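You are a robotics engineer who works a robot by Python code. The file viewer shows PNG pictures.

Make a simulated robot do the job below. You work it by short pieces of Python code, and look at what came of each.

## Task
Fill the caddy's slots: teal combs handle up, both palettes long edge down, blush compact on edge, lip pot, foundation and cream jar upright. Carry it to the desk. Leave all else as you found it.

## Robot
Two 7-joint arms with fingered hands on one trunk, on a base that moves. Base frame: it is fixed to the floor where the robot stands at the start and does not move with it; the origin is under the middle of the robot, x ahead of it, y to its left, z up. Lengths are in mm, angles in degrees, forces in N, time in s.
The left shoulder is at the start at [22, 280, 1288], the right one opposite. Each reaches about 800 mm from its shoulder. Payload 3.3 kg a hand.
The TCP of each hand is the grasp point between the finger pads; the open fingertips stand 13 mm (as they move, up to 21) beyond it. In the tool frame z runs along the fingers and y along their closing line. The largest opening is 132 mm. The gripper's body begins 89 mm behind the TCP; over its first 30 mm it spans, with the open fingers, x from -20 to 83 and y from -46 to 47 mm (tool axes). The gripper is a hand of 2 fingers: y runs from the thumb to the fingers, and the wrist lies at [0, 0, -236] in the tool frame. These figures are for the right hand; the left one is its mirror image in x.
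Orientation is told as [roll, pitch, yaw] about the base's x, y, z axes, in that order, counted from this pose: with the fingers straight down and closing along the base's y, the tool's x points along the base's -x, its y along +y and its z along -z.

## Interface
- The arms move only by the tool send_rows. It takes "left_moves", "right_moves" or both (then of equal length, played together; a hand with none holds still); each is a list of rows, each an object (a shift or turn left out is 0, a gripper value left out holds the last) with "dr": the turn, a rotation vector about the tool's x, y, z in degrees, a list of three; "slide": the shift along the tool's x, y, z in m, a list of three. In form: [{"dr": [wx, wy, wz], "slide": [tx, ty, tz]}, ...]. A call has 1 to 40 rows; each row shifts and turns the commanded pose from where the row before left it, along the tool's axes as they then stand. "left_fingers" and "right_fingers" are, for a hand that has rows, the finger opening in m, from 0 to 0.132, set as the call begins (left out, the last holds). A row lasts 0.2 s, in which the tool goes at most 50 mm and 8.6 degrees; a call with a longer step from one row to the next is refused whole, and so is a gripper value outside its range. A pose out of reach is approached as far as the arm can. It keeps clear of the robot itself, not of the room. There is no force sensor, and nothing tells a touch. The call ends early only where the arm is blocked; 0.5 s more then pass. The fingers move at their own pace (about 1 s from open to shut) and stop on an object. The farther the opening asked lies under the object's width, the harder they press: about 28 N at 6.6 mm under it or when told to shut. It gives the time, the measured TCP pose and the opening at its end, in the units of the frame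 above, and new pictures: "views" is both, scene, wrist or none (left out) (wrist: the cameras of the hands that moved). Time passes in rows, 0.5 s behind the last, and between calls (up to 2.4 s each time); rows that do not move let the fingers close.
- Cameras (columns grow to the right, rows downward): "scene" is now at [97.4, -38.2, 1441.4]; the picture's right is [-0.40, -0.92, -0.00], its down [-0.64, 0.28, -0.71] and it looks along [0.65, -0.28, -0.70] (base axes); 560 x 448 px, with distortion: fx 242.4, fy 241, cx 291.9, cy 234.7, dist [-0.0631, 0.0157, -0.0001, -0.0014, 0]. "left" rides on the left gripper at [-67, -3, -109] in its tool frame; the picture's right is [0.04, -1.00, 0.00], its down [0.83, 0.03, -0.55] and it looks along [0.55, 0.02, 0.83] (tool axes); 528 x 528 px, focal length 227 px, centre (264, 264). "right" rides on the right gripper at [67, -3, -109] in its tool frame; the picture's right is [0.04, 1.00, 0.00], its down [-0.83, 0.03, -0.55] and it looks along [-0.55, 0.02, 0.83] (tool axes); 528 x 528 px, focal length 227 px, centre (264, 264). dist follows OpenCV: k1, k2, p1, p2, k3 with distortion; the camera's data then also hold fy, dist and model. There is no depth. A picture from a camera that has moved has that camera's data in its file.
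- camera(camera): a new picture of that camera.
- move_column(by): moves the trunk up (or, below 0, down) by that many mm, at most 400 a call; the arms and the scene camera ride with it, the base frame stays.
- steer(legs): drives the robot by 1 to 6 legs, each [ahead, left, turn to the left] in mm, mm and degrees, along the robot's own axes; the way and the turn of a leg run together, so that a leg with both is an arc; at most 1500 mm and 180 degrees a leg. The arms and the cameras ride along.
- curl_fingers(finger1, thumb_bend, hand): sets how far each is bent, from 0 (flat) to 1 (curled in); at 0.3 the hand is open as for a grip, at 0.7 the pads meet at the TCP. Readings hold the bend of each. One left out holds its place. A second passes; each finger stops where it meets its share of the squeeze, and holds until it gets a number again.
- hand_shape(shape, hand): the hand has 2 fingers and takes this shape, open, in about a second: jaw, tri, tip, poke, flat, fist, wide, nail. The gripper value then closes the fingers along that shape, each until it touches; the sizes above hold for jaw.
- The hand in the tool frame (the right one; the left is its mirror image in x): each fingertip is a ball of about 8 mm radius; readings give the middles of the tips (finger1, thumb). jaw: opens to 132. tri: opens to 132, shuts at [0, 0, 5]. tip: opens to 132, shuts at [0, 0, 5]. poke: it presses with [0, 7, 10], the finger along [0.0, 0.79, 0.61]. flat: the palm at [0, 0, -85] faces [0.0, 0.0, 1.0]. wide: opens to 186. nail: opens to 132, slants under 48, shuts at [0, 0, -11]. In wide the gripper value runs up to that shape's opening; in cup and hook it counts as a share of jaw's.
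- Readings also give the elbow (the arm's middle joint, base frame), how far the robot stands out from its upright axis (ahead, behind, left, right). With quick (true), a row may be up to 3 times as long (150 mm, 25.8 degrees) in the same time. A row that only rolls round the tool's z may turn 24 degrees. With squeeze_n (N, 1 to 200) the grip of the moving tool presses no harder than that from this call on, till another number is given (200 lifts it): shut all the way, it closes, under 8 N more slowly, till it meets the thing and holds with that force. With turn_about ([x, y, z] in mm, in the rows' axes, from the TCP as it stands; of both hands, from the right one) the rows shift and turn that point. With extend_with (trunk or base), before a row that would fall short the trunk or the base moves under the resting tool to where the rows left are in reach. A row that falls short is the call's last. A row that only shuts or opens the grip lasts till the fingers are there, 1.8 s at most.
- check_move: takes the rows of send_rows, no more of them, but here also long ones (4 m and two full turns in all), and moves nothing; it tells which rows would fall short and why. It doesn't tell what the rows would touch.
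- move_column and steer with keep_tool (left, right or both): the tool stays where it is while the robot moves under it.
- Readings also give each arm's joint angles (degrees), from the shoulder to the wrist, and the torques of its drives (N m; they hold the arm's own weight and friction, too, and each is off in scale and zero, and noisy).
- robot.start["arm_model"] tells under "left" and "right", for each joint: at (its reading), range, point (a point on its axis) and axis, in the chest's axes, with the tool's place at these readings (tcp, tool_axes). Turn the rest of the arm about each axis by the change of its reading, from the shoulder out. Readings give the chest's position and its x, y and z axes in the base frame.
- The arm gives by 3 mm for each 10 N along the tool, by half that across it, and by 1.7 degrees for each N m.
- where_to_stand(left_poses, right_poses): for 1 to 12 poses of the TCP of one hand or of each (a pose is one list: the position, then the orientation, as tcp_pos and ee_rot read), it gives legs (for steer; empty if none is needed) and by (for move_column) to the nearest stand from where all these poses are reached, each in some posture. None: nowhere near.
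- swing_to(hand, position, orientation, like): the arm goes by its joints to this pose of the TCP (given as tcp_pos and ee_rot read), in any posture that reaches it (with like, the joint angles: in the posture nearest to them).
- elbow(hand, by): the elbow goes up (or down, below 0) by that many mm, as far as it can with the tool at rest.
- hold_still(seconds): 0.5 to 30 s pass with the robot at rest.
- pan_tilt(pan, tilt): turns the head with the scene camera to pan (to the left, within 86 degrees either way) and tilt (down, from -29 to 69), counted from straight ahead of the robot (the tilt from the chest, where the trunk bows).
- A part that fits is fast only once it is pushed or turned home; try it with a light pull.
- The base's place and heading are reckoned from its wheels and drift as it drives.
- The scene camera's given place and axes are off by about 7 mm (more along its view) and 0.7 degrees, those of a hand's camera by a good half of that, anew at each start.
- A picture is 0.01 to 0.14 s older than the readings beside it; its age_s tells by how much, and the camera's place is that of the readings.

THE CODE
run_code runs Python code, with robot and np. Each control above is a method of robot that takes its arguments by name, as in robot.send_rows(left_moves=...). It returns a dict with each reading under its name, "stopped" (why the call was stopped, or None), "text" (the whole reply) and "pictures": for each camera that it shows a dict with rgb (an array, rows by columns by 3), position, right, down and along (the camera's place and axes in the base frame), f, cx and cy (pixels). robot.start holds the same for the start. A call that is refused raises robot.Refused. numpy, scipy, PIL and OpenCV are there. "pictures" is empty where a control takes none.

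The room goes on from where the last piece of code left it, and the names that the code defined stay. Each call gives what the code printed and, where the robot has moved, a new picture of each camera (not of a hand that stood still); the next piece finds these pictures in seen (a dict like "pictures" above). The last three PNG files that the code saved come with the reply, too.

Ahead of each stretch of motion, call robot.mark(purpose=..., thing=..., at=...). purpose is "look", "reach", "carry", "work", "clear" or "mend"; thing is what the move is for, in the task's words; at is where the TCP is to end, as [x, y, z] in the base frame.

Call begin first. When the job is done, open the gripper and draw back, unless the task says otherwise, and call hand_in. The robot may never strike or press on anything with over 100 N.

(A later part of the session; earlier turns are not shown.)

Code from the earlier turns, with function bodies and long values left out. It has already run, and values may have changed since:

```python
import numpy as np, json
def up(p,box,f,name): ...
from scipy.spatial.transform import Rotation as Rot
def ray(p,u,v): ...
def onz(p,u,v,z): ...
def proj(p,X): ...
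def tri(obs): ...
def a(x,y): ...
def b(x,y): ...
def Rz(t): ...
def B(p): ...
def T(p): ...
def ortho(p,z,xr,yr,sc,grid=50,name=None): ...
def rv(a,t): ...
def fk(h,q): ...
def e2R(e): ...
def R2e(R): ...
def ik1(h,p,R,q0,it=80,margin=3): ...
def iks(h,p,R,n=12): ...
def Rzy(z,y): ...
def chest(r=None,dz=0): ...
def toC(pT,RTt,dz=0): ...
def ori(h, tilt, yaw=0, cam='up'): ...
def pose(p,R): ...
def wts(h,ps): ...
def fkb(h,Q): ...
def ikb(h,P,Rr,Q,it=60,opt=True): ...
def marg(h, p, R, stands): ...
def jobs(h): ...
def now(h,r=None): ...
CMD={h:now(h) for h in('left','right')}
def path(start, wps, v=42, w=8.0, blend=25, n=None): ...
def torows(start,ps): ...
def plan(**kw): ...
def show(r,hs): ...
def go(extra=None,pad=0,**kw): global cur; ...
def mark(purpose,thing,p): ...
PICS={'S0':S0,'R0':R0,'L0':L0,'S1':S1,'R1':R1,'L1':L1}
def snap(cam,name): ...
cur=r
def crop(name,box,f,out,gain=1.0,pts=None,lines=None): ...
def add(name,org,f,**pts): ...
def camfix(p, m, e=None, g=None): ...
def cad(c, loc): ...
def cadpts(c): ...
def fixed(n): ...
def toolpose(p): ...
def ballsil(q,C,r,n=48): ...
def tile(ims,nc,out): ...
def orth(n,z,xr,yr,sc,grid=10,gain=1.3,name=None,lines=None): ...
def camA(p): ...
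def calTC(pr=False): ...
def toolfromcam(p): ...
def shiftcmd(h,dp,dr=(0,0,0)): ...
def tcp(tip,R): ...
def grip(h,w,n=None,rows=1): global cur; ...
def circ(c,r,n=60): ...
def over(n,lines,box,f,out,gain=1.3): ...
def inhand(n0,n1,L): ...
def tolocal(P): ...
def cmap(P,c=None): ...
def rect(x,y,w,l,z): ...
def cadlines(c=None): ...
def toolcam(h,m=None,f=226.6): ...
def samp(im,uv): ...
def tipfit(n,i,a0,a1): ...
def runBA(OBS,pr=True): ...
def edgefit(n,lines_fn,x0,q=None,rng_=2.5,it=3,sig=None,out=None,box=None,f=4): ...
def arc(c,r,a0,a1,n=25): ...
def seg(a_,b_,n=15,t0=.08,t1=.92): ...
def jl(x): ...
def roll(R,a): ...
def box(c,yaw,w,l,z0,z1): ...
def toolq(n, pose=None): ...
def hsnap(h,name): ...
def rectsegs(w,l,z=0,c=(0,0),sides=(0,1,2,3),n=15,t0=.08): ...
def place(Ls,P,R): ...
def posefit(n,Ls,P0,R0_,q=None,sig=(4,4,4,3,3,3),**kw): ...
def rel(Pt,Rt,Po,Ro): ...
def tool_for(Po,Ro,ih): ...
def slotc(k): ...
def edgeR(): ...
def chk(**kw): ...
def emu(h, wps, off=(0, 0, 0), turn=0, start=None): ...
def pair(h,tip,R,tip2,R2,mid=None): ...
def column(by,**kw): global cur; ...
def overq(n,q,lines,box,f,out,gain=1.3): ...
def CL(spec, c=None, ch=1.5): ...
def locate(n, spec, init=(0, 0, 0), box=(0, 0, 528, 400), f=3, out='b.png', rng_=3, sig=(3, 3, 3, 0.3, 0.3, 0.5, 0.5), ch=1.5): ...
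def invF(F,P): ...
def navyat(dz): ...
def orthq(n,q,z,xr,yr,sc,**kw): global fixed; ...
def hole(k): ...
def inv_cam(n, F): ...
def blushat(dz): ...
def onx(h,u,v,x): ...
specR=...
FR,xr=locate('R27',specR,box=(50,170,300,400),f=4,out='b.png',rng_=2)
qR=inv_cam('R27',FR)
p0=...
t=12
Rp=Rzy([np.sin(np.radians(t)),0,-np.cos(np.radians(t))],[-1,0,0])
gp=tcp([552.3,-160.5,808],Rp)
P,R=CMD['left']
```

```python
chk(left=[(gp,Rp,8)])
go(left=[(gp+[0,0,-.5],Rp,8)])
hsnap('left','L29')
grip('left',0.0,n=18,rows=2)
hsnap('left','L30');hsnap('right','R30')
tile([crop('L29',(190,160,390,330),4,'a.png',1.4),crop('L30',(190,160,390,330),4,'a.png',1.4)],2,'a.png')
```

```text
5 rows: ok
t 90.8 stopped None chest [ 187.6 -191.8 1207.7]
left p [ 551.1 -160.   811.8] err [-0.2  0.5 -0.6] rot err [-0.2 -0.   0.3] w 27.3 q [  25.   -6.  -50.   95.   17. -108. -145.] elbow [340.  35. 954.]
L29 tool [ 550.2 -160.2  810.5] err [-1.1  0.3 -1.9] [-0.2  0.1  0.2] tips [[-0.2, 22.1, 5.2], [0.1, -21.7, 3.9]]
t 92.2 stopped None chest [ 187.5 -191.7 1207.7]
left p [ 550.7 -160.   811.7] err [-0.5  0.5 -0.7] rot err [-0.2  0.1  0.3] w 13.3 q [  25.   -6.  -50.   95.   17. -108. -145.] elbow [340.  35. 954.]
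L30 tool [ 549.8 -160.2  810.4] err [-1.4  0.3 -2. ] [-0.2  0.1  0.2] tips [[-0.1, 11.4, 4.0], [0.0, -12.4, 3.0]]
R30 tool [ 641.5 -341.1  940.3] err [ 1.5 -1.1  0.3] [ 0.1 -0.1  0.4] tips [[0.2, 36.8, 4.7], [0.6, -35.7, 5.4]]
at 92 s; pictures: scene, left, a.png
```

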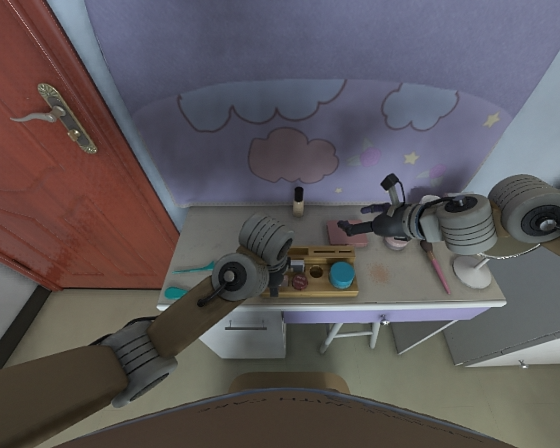

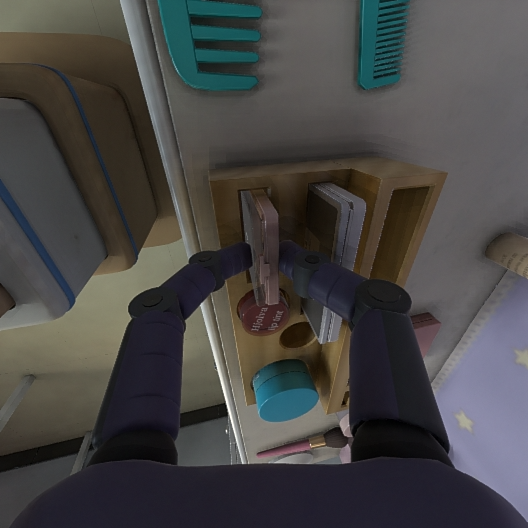

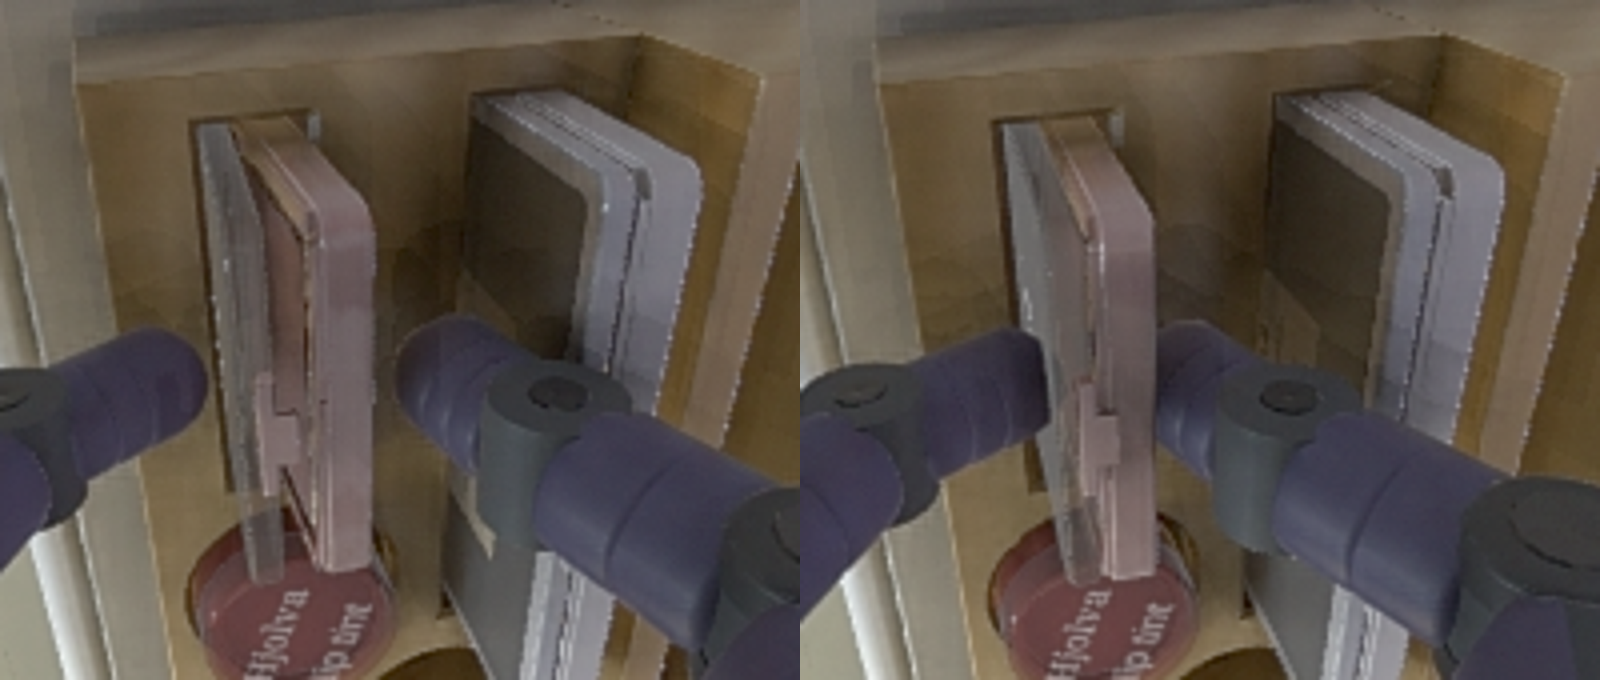

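```python
mark('clear','blush compact',gp+[0,0,60])
grip('left',0.025,rows=2)
hsnap('left','L31')
tile([crop('L30',(190,160,390,330),4,'a.png',1.4),crop('L31',(190,160,390,330),4,'a.png',1.4)],2,'a.png')
q31=inv_cam('L28',lambda P:np.array(P))
tile([orthq(n,fixed(n),760.5,(500,670),(-100,160),5) for n in('L3','L1')],1,'b.png')
```

```text
t 93.6 stopped None chest [ 187.6 -191.8 1207.7]
left p [ 551.2 -160.   811.9] err [-0.1  0.5 -0.5] rot err [-0.2 -0.   0.3] w 24.3 q [  25.   -6.  -50.   95.   17. -108. -145.] elbow [340.  35. 954.]
L31 tool [ 550.2 -160.2  810.6] err [-1.   0.3 -1.8] [-0.2  0.1  0.2] tips [[-0.4, 19.4, 4.9], [0.4, -19.5, 4.8]]
at 94 s; pictures: scene, left, a.png, b.png
```

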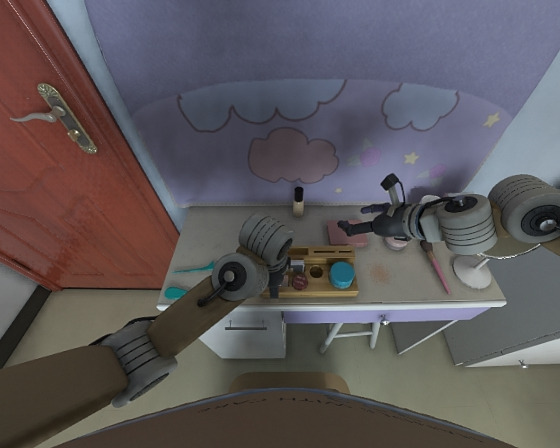

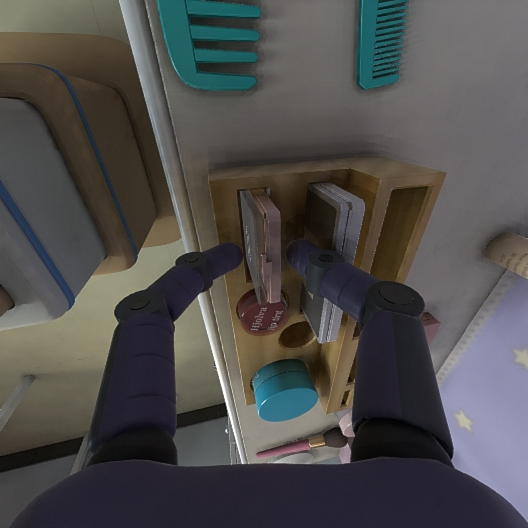

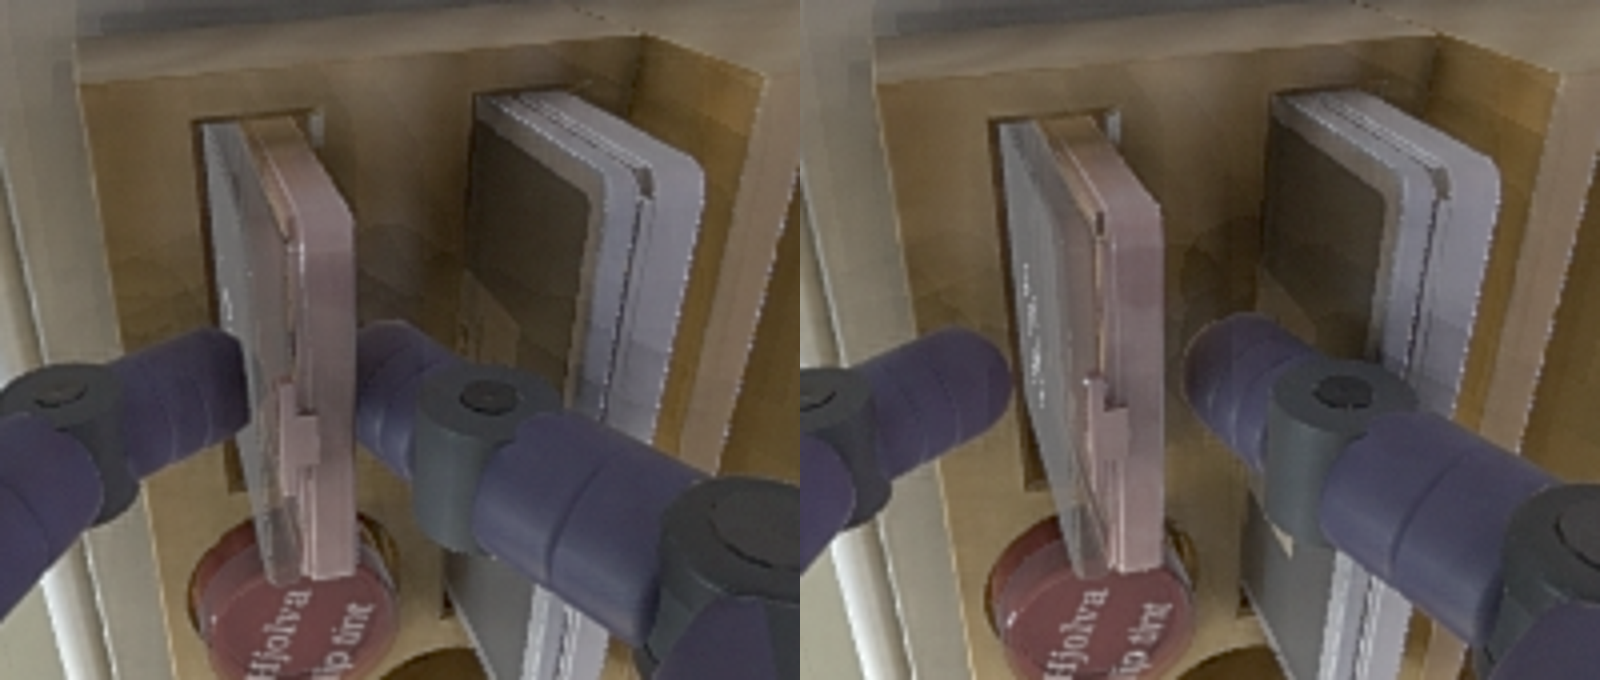

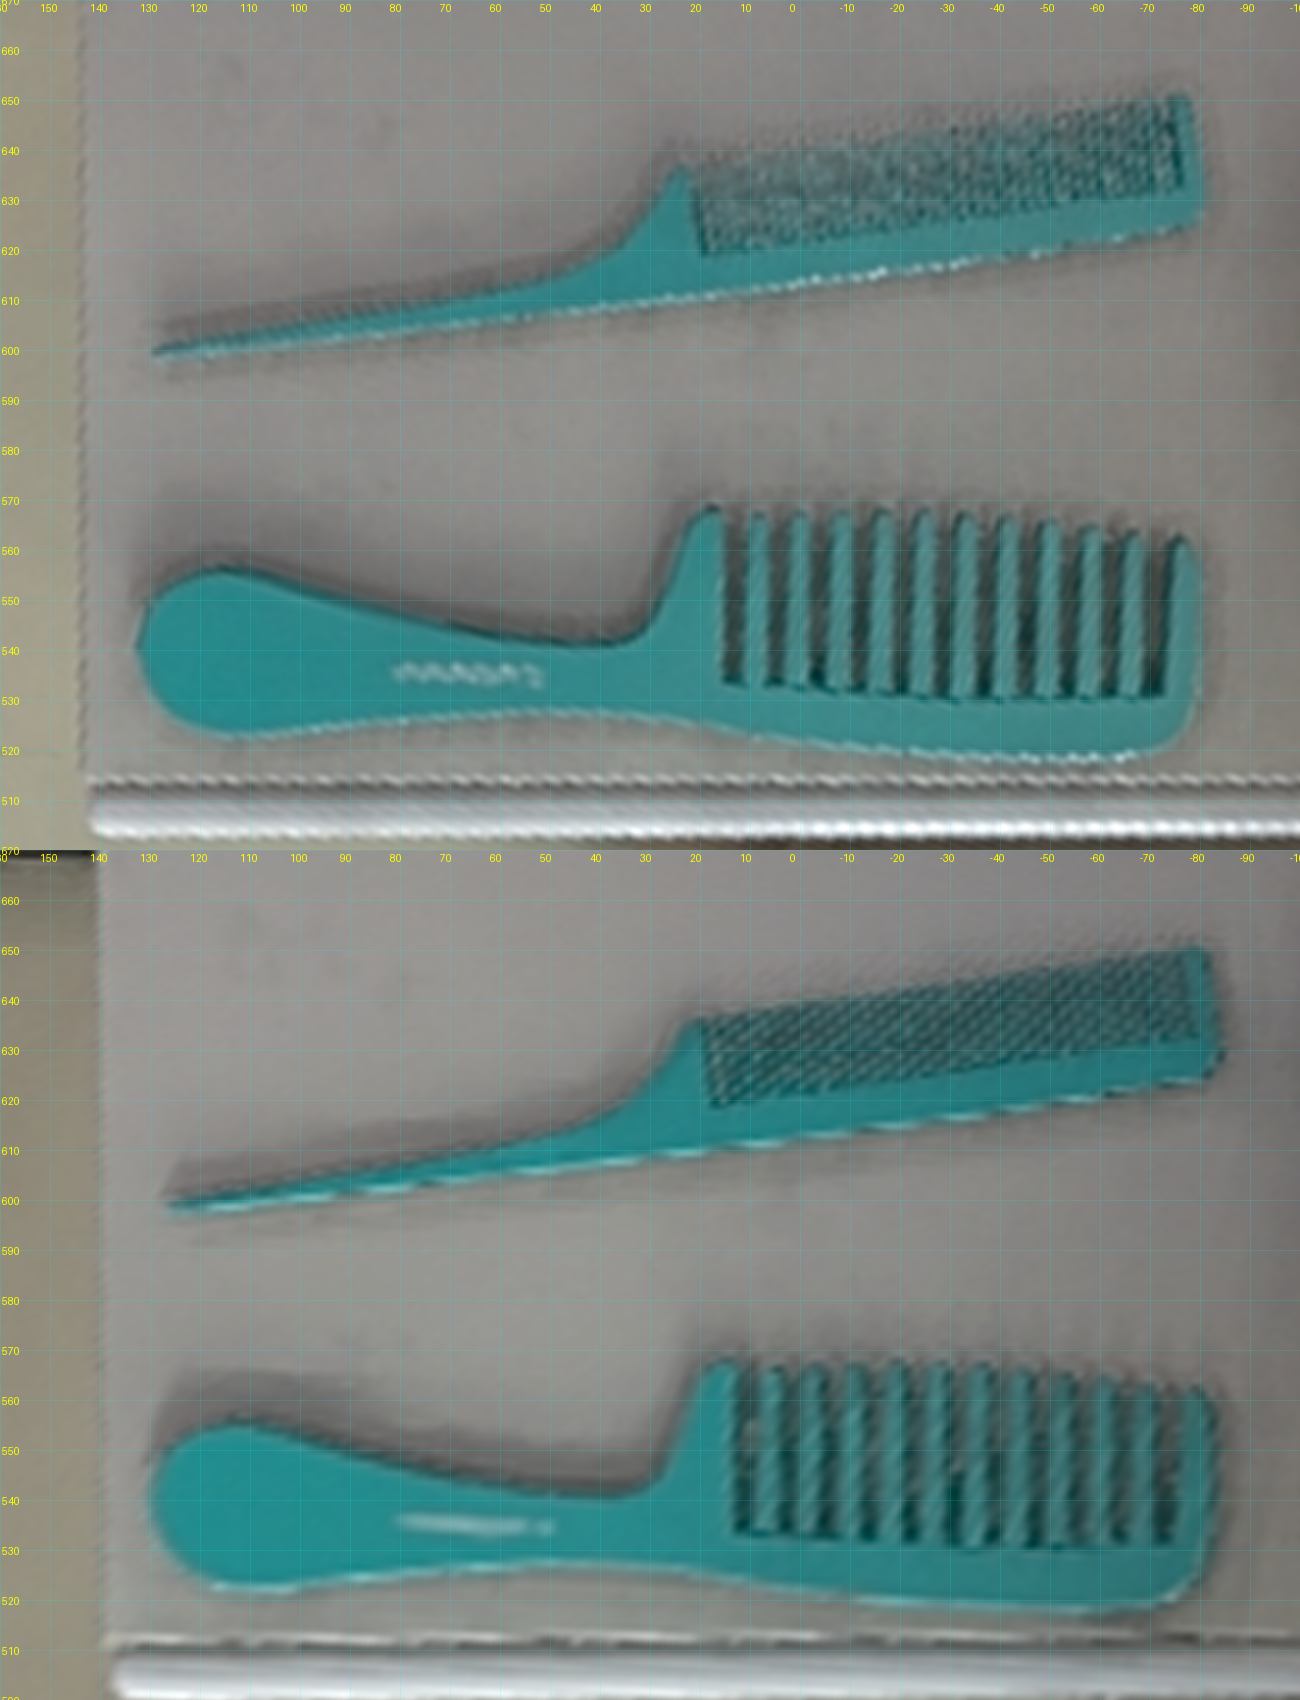

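```python
ZT=755.8
Rk=ori('right',33,2,'up');ck=np.array([731.2,-367,ZT+8]);dk=Rz(np.radians(2))@[1,0,0]
gk=tcp(ck-10*dk,Rk)
Rc0=Rzy([0,0,-1],[-1,0,0])
p0=CMD['left'][0]
wl=[(p0+[-2,0,55],Rp,25),([570,45,880],Rc0)]
wr=[(gk+[-22,0,50],Rk)]
chk(left=wl,right=wr)
chk(left=wl+[([535,50,760],Rc0)])
chk(right=wr+[(gk,Rk)])
```

```text
9 rows: ['left hand would fall short: row 3, 4, 5, 6, 7, 8, 9 (row 3: joint 6 at its end (1 is at the shoulder); short by 17.0 mm and 0.0 degrees; another posture of the arm reaches the last pose; with extend_with the robot looks for a place from which the rows are in reach)', 'left fingertips at the last pose, as now bent (base frame): [[528.0, -158.0, 874.0], [565.0, -173.0, 874.0]]']
12 rows: ['left hand would fall short: row 3, 4, 5, 6, 7, 8 (row 3: joint 6 at its end (1 is at the shoulder); short by 19.0 mm and 0.0 degrees; another posture of the arm reaches the last pose; with extend_with the robot looks for a place from which the rows are in reach)']
7 rows: ok
at 94 s; pictures: scene
```

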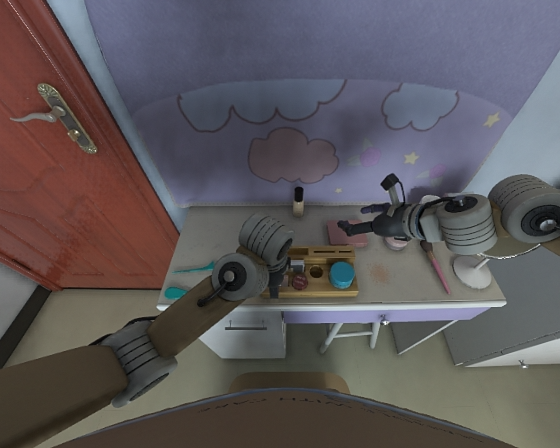

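```python
wl=[(p0+[-1,0,32],Rp,16),([556,-80,842],Rp),([570,45,835],Rp)]
ps=chk(left=wl,right=wr)
print('pink carry',[emu('right',[(gk,Rk),(gk+[-10,0,100],Rk),(np.array([660,-290,950]),roll(ori('right',45,0,'up'),90)),(np.array([622,-185,910]),ori('right',57,0,'down')),(np.array([625,-185,880]),ori('right',57,0,'down')),(np.array([625,-185,828]),ori('right',57,0,'down'))],np.array([0,0,dz])) for dz in(0,30,60,90)])
```

```text
8 rows: ['left hand would fall short: row 4 (row 4: joint 6 at its end (1 is at the shoulder); short by 10.0 mm and 0.0 degrees; another posture of the arm reaches the last pose; with extend_with the robot looks for a place from which the rows are in reach)', 'left fingertips at the last pose, as now bent (base frame): [[529.0, -159.0, 825.0], [565.0, -173.0, 833.0]]']
pink carry ["4, 5, 6: meet the robot's body", "4, 5, 6: meet the robot's body", '4, 5, 6:uld meet the other arm', '5:uld meet the other arm']
at 94 s; pictures: scene
```

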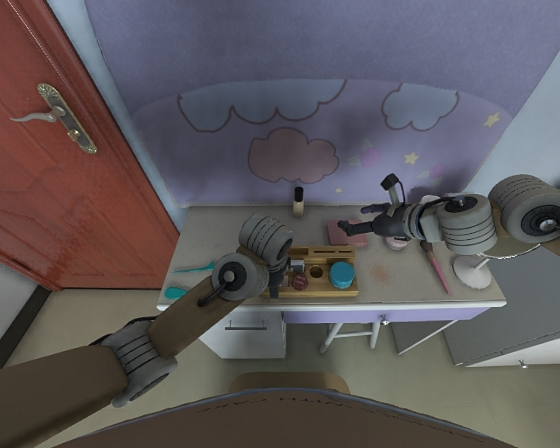

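```python
def Rlean(t): return Rzy([np.sin(np.radians(t)),0,-np.cos(np.radians(t))],[-1,0,0])
wl=[(p0+[0,0,32],Rlean(14),16),([560,-80,846],Rlean(24)),([580,45,845],Rlean(24))]
ps=plan(left=wl,right=wr)
t_=robot.check_move(**{h+'_moves':torows(CMD[h],x) for h,x in ps.items()})['text'];print(t_)
if 'every' in t_:
    mark('reach','pink palette',gk)
    go(left=wl,right=wr,extra=dict(right_fingers=0.127))
    hsnap('right','R32');hsnap('left','L32');snap('scene','S32')
    PINK=[seg([45.5,49,0],[45.5,-49,0],20,0,1),seg([-45.5,49,0],[-45.5,-49,0],20,0,1),seg([39,55.5,0],[-39,55.5,0],16,0,1),seg([39,-55.5,0],[-39,-55.5,0],16,0,1)]
    orthq('R32',toolq('R32'),774,(670,795),(-440,-295),7,name='a.png')
```

```text
every row is in reach
left fingertips at the last pose, as now bent (base frame): [[541.0, -163.0, 831.0], [575.0, -177.0, 848.0]]
right fingertips at the last pose, as now bent (base frame): [[506.0, -632.0, 814.0], [529.0, -564.0, 814.0]]
t 96.3 stopped None chest [ 187.6 -190.9 1208.6]
left p [581.1  46.3 845. ] err [1.1 1.3 0. ] rot err [0.1 0.3 0.4] w 25.1 q [   9.   12.  -22.  123.   17. -105. -172.] elbow [272. 136. 931.]
right p [ 699.1 -368.3  816.9] err [ 2.6 -0.9 -1.1] rot err [-0.2 -0.1  0.3] w 127.6 q [  56.   24.  -65.   87.  -64.  -56. -149.] elbow [ 435. -571. 1062.]
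R32 tool [ 698.4 -369.6  817.2] err [ 1.9 -2.2 -0.8] [-0.1 -0.1  0.3] tips [[-0.9, 71.9, 6.4], [0.2, -71.6, 4.5]]
L32 tool [580.9  45.5 845.4] err [0.9 0.5 0.4] [0.1 0.2 0.5] tips [[-0.4, 19.4, 4.9], [0.6, -21.2, 4.7]]
at 96 s; pictures: scene, right, left, a.png
```

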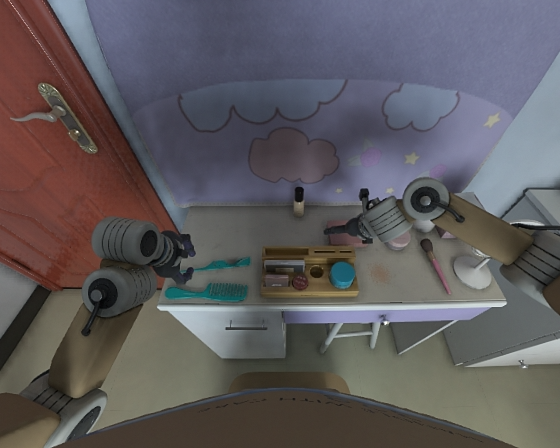

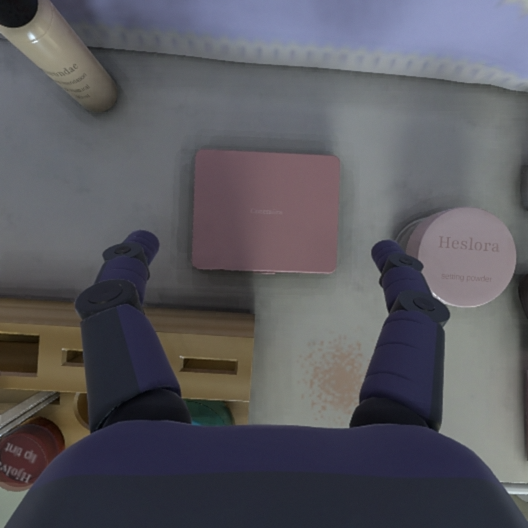

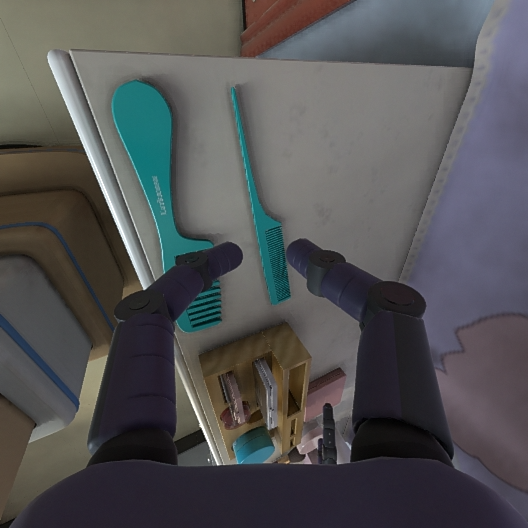

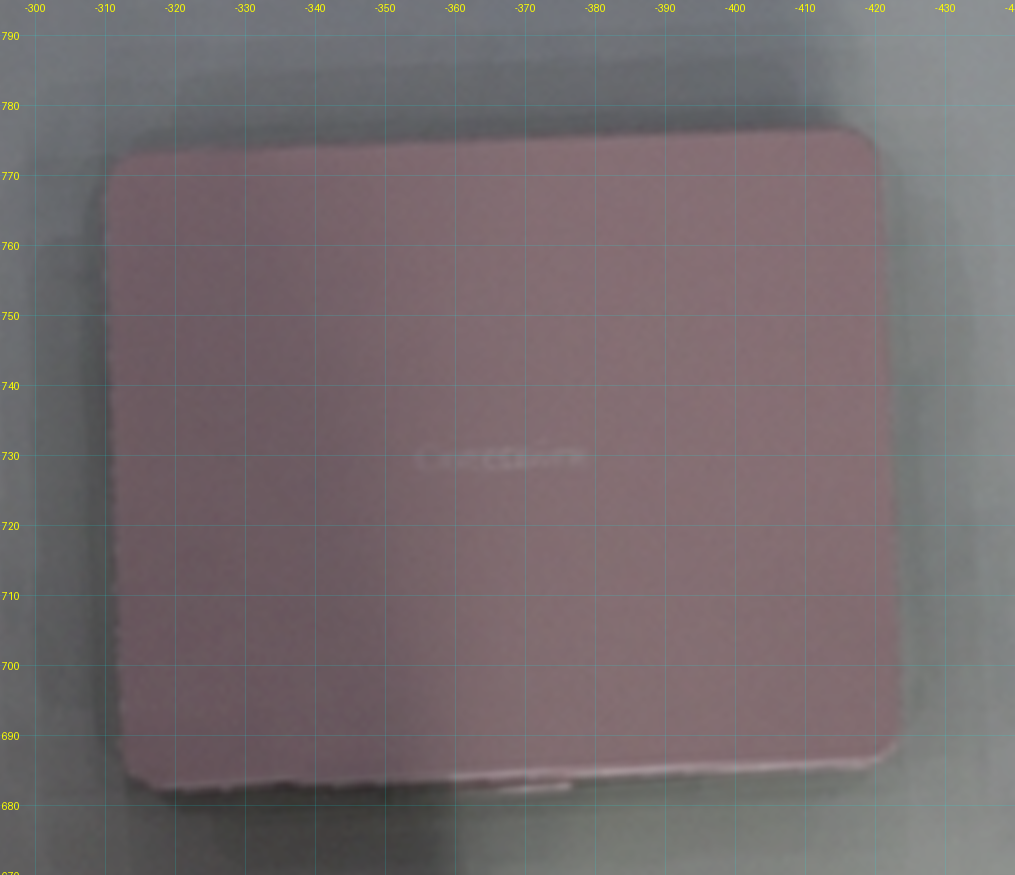

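```python
Rk=ori('right',33,2.1,'up');ck=np.array([729.6,-366.8,ZT+7.9])
gk=tcp(ck-9*dk,Rk)
go(right=[(gk+[-3,0,14],Rk,22),(gk,Rk,7)])
hsnap('right','R33')
Pk,Rkk=posefit('R33',PINK,np.array([729.6,-366.8,774]),Rz(np.radians(2.1)),out='a.png',box=(130,90,400,330),rng_=3,f=3)
print(Pk,Rot.from_matrix(Rkk).as_euler('xyz',degrees=True))
P,R=CMD['right']
for t in cur['right_fingertips']: print('tip in palette frame',Rkk.T@(P+R@np.array(t)-Pk))
overq('L17',toolq('L17'),[rect(0,0,91.3,111.5,z)@Rz(np.radians(2.1)).T+[731,-367,0] for z in(ZT,ZT+10,774)],(370,60,528,160),7,'b.png',1.5)
```

```text
t 97.7 stopped None chest [ 187.7 -190.8 1208.7]
right p [ 718.5 -368.   767.8] err [ 0.6 -0.8 -0.1] rot err [-0.1 -0.2  0.3] w 127.6 q [  61.   22.  -82.   76.  -45.  -46. -155.] elbow [ 445. -555. 1069.]
R33 tool [ 719.5 -368.1  767.7] err [ 1.6 -0.9 -0.2] [-0.2 -0.1  0.2] tips [[-0.9, 71.9, 6.4], [0.2, -71.6, 4.5]]
fit [ 0.74 -0.32 -0.52 -0.07  0.53 -0.26] med 0.17958491666282994 ok 0.92
[ 730.3 -367.1  773.5] [-0.   0.5  1.8]
tip in palette frame [ -9.3 -71.6 -11.6]
tip in palette frame [-10.1  71.9  -9.3]
at 98 s; pictures: scene, right, a.png, b.png
```

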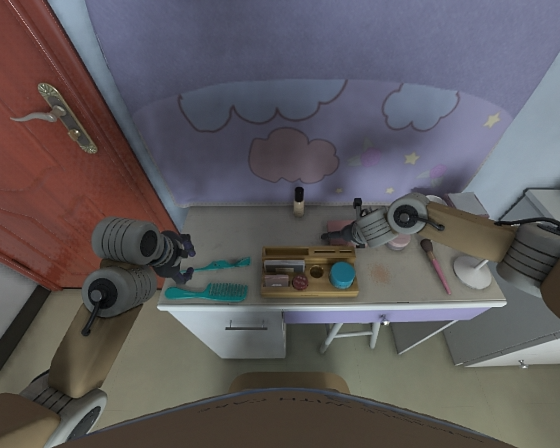

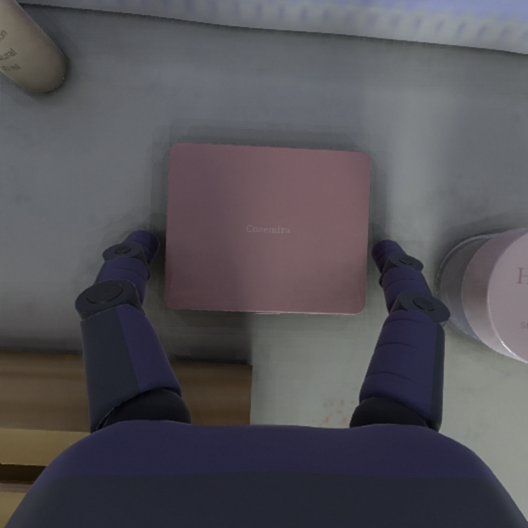

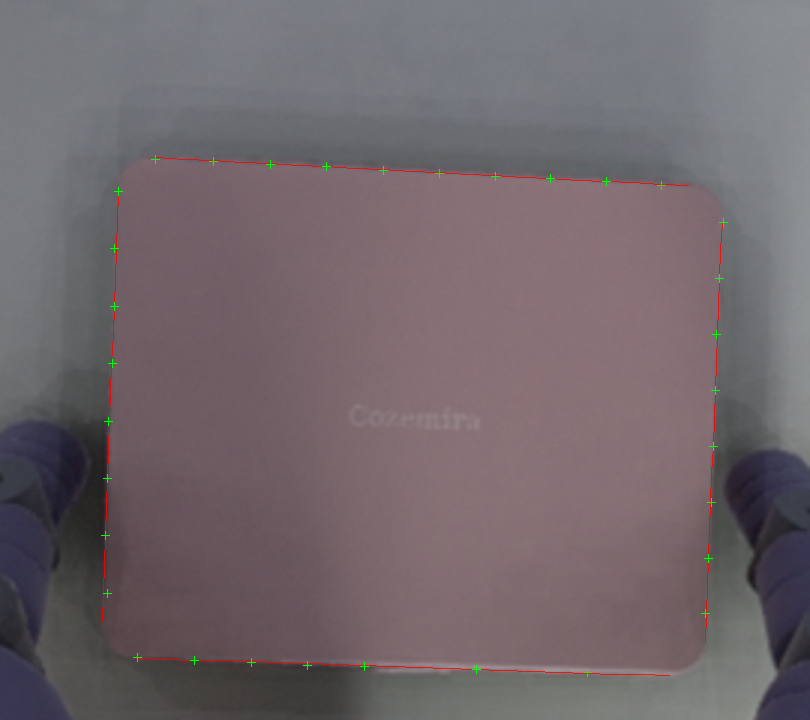

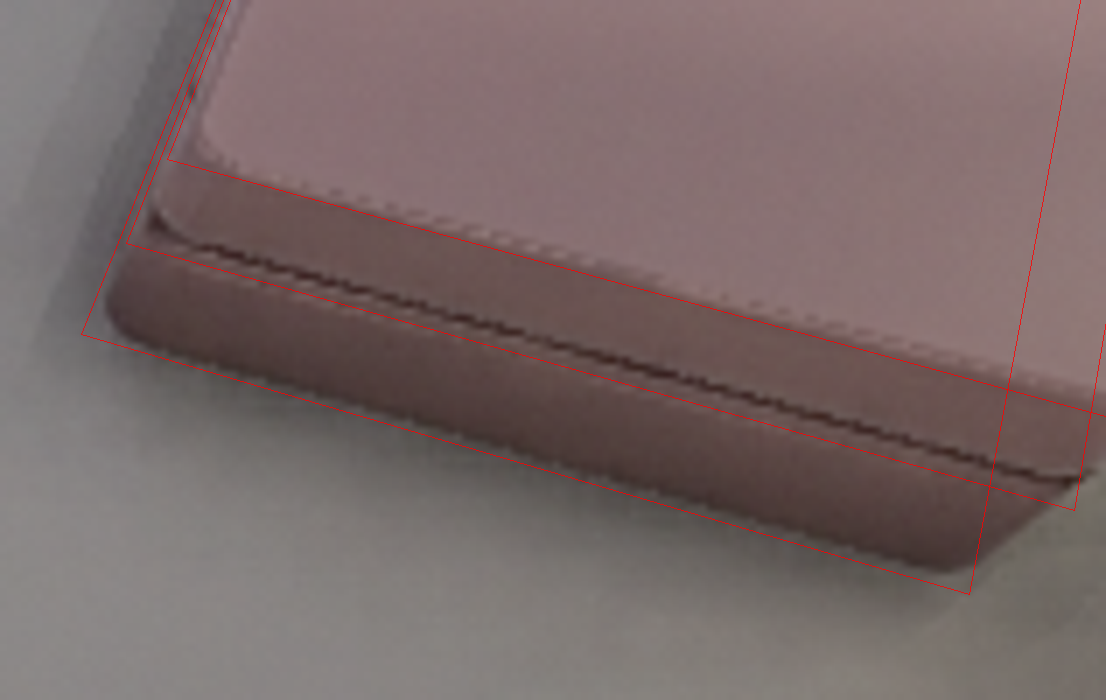

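```python
grip('right',0.0,n=16,rows=2)
hsnap('right','R34')
mark('carry','pink palette',[625,-185,828])
column(90)
hsnap('right','R35');hsnap('left','L35');snap('scene','S35')
IH=rel(*PICS['R33']['cmd'],Pk,Rkk)
Pk,Rkk=posefit('R35',PINK,CMD['right'][0]+CMD['right'][1]@IH[0],CMD['right'][1]@IH[1],out='a.png',box=(130,90,400,330),rng_=6,it=5,f=3,sig=(4,4,4,6,6,6))
print(Pk,Rot.from_matrix(Rkk).as_euler('xyz',degrees=True))
IH=rel(*CMD['right'],Pk,Rkk)
crop('L35',(250,280,400,440),6,'b.png',1.4)
```

```text
t 99.3 stopped None chest [ 187.7 -190.8 1208.6]
right p [ 718.5 -368.2  768. ] err [ 0.6 -1.   0.1] rot err [ 0.  -0.2  0.3] w 106.3 q [  61.   22.  -82.   76.  -45.  -46. -155.] elbow [ 444. -558. 1069.]
R34 tool [ 719.4 -368.3  767.9] err [ 1.6 -1.1 -0. ] [-0.2 -0.1  0.2] tips [[0.0, 60.0, 5.4], [-1.1, -62.5, 4.8]]
t 101.0 stopped None chest [ 184.3 -190.7 1297.7]
left p [580.1  44.2 933.8] err [ 0.1 -0.8 -1.2] rot err [0.1 0.3 0.5] w 25.1 q [   6.    0.   -7.  123.   -9. -104. -163.] elbow [ 258.   87. 1011.]
right p [ 719.4 -367.5  857.3] err [ 1.5 -0.2 -0.6] rot err [-0.2 -0.   0.2] w 106.1 q [  69.   21.  -98.   75.  -43.  -39. -142.] elbow [ 457. -549. 1192.]
R35 tool [ 720.1 -368.   857.6] err [ 2.2 -0.8 -0.3] [-0.1 -0.1  0.2] tips [[0.0, 60.0, 5.4], [-1.1, -62.5, 4.8]]
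L35 tool [576.8  43.6 933.6] err [-3.2 -1.4 -1.4] [0.  0.3 0.5] tips [[-0.4, 19.4, 4.9], [0.6, -21.2, 4.7]]
fit [ 0.66  0.64 -0.69  0.56  1.74  0.4 ] med 0.19602938539058598 ok 0.99
[ 731.  -366.5  862.8] [0.6 2.3 2.3]
at 101 s; pictures: scene, right, left, a.png, b.png
```

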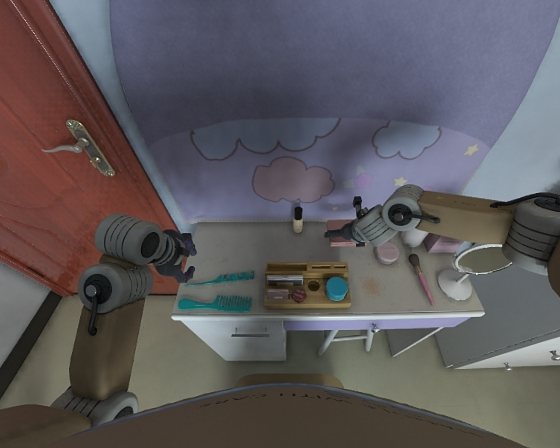

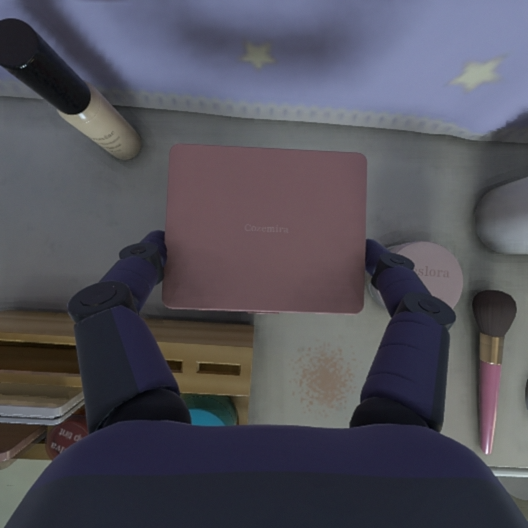

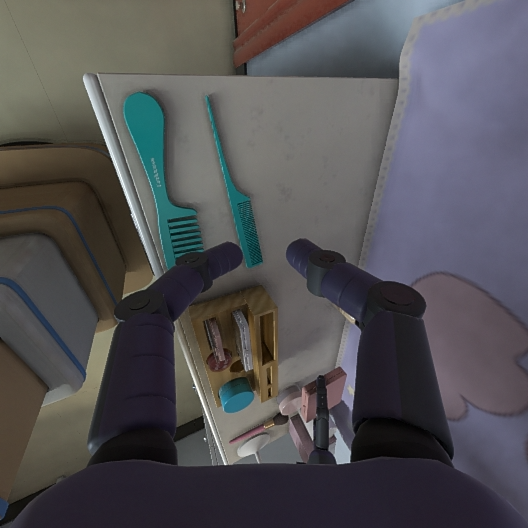

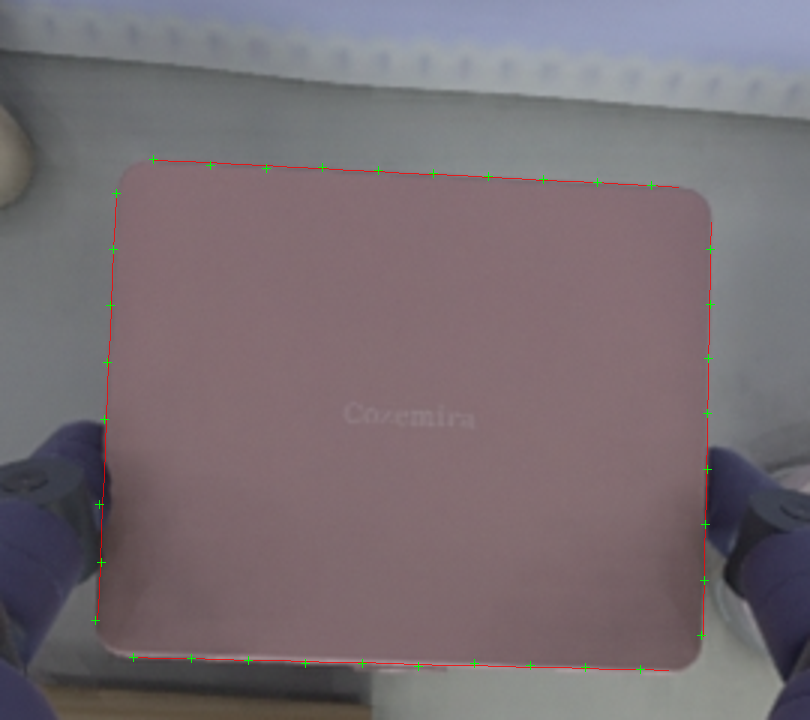

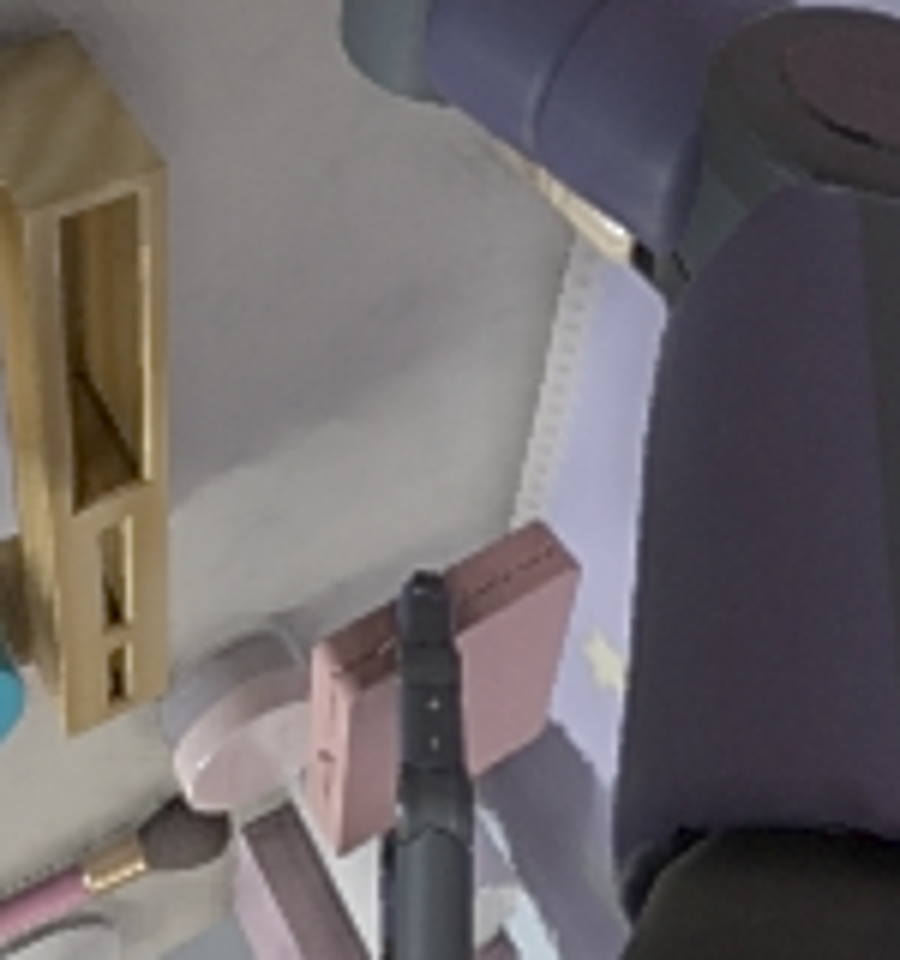

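```python
sk=slotc('pink')
IHk=rel(*CMD['right'],Pk,Rot.from_rotvec([0,-1.3,0],degrees=True).as_matrix()@Rkk)
ph,Rh=tool_for(sk+[-9.2-1.5,0.5,45.6+8],edgeR(),IHk);print(ph,Rh[:,2]*100)
wr=[([685,-330,915],roll(ori('right',38,2,'up'),35)),([655,-270,950],roll(ori('right',45,0,'up'),90)),(ph+[0,0,35],Rh),(ph,Rh,16)]
ps=plan(right=wr+[(ph-[0,0,54],Rh)])
t_=robot.check_move(**{h+'_moves':torows(CMD[h],x) for h,x in ps.items()})['text'];print(t_)
if 'every' in t_:
    go(right=wr)
    hsnap('right','R36');hsnap('left','L36')
    Pk,Rkk=posefit('R36',PINK,CMD['right'][0]+CMD['right'][1]@IHk[0],CMD['right'][1]@IHk[1],out='a.png',box=(130,90,400,330),rng_=4,it=5,f=3,sig=(4,4,4,6,6,6))
    print(Pk,Rot.from_matrix(Rkk@edgeR().T).as_rotvec(degrees=True))
    overq('R36',toolq('R36'),cadlines(),(0,0,528,250),3,'b.png')
    overq('L36',toolq('L36'),cadlines()+[L@Rkk.T+Pk for L in box([0,0],0,91.3,111.5,-18.3,0)],(170,270,330,440),6,'c.png',1.4)
```

```text
[ 624.5 -184.3  882.4] [ 82.9   1.2 -55.9]
every row is in reach
right fingertips at the last pose, as now bent (base frame): [[539.0, -346.0, 826.0], [496.0, -460.0, 825.0]]
t 106.8 stopped None chest [ 183.6 -189.3 1297.3]
right p [ 624.2 -184.4  884.8] err [-0.3 -0.   2.4] rot err [0.  0.  0.3] w 105.6 q [  56.   -2. -112.   83.    3.  -84.   18.] elbow [ 434. -441. 1127.]
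R36 tool [ 624.5 -185.4  883.8] err [-0.  -1.   1.4] [0.  0.1 0.3] tips [[0.0, 60.0, 5.4], [-1.1, -62.5, 4.8]]
L36 tool [578.9  45.1 933.3] err [-1.1  0.1 -1.7] [0.1 0.2 0.5] tips [[-0.4, 19.4, 4.9], [0.6, -21.2, 4.7]]
fit [-0.37 -0.27  0.16  0.35 -0.02  0.7 ] med 0.11560256102480491 ok 0.97
[ 619.  -184.9  869.5] [ 0.3 -0.   0.7]
at 107 s; pictures: scene, right, a.png, b.png, c.png
```

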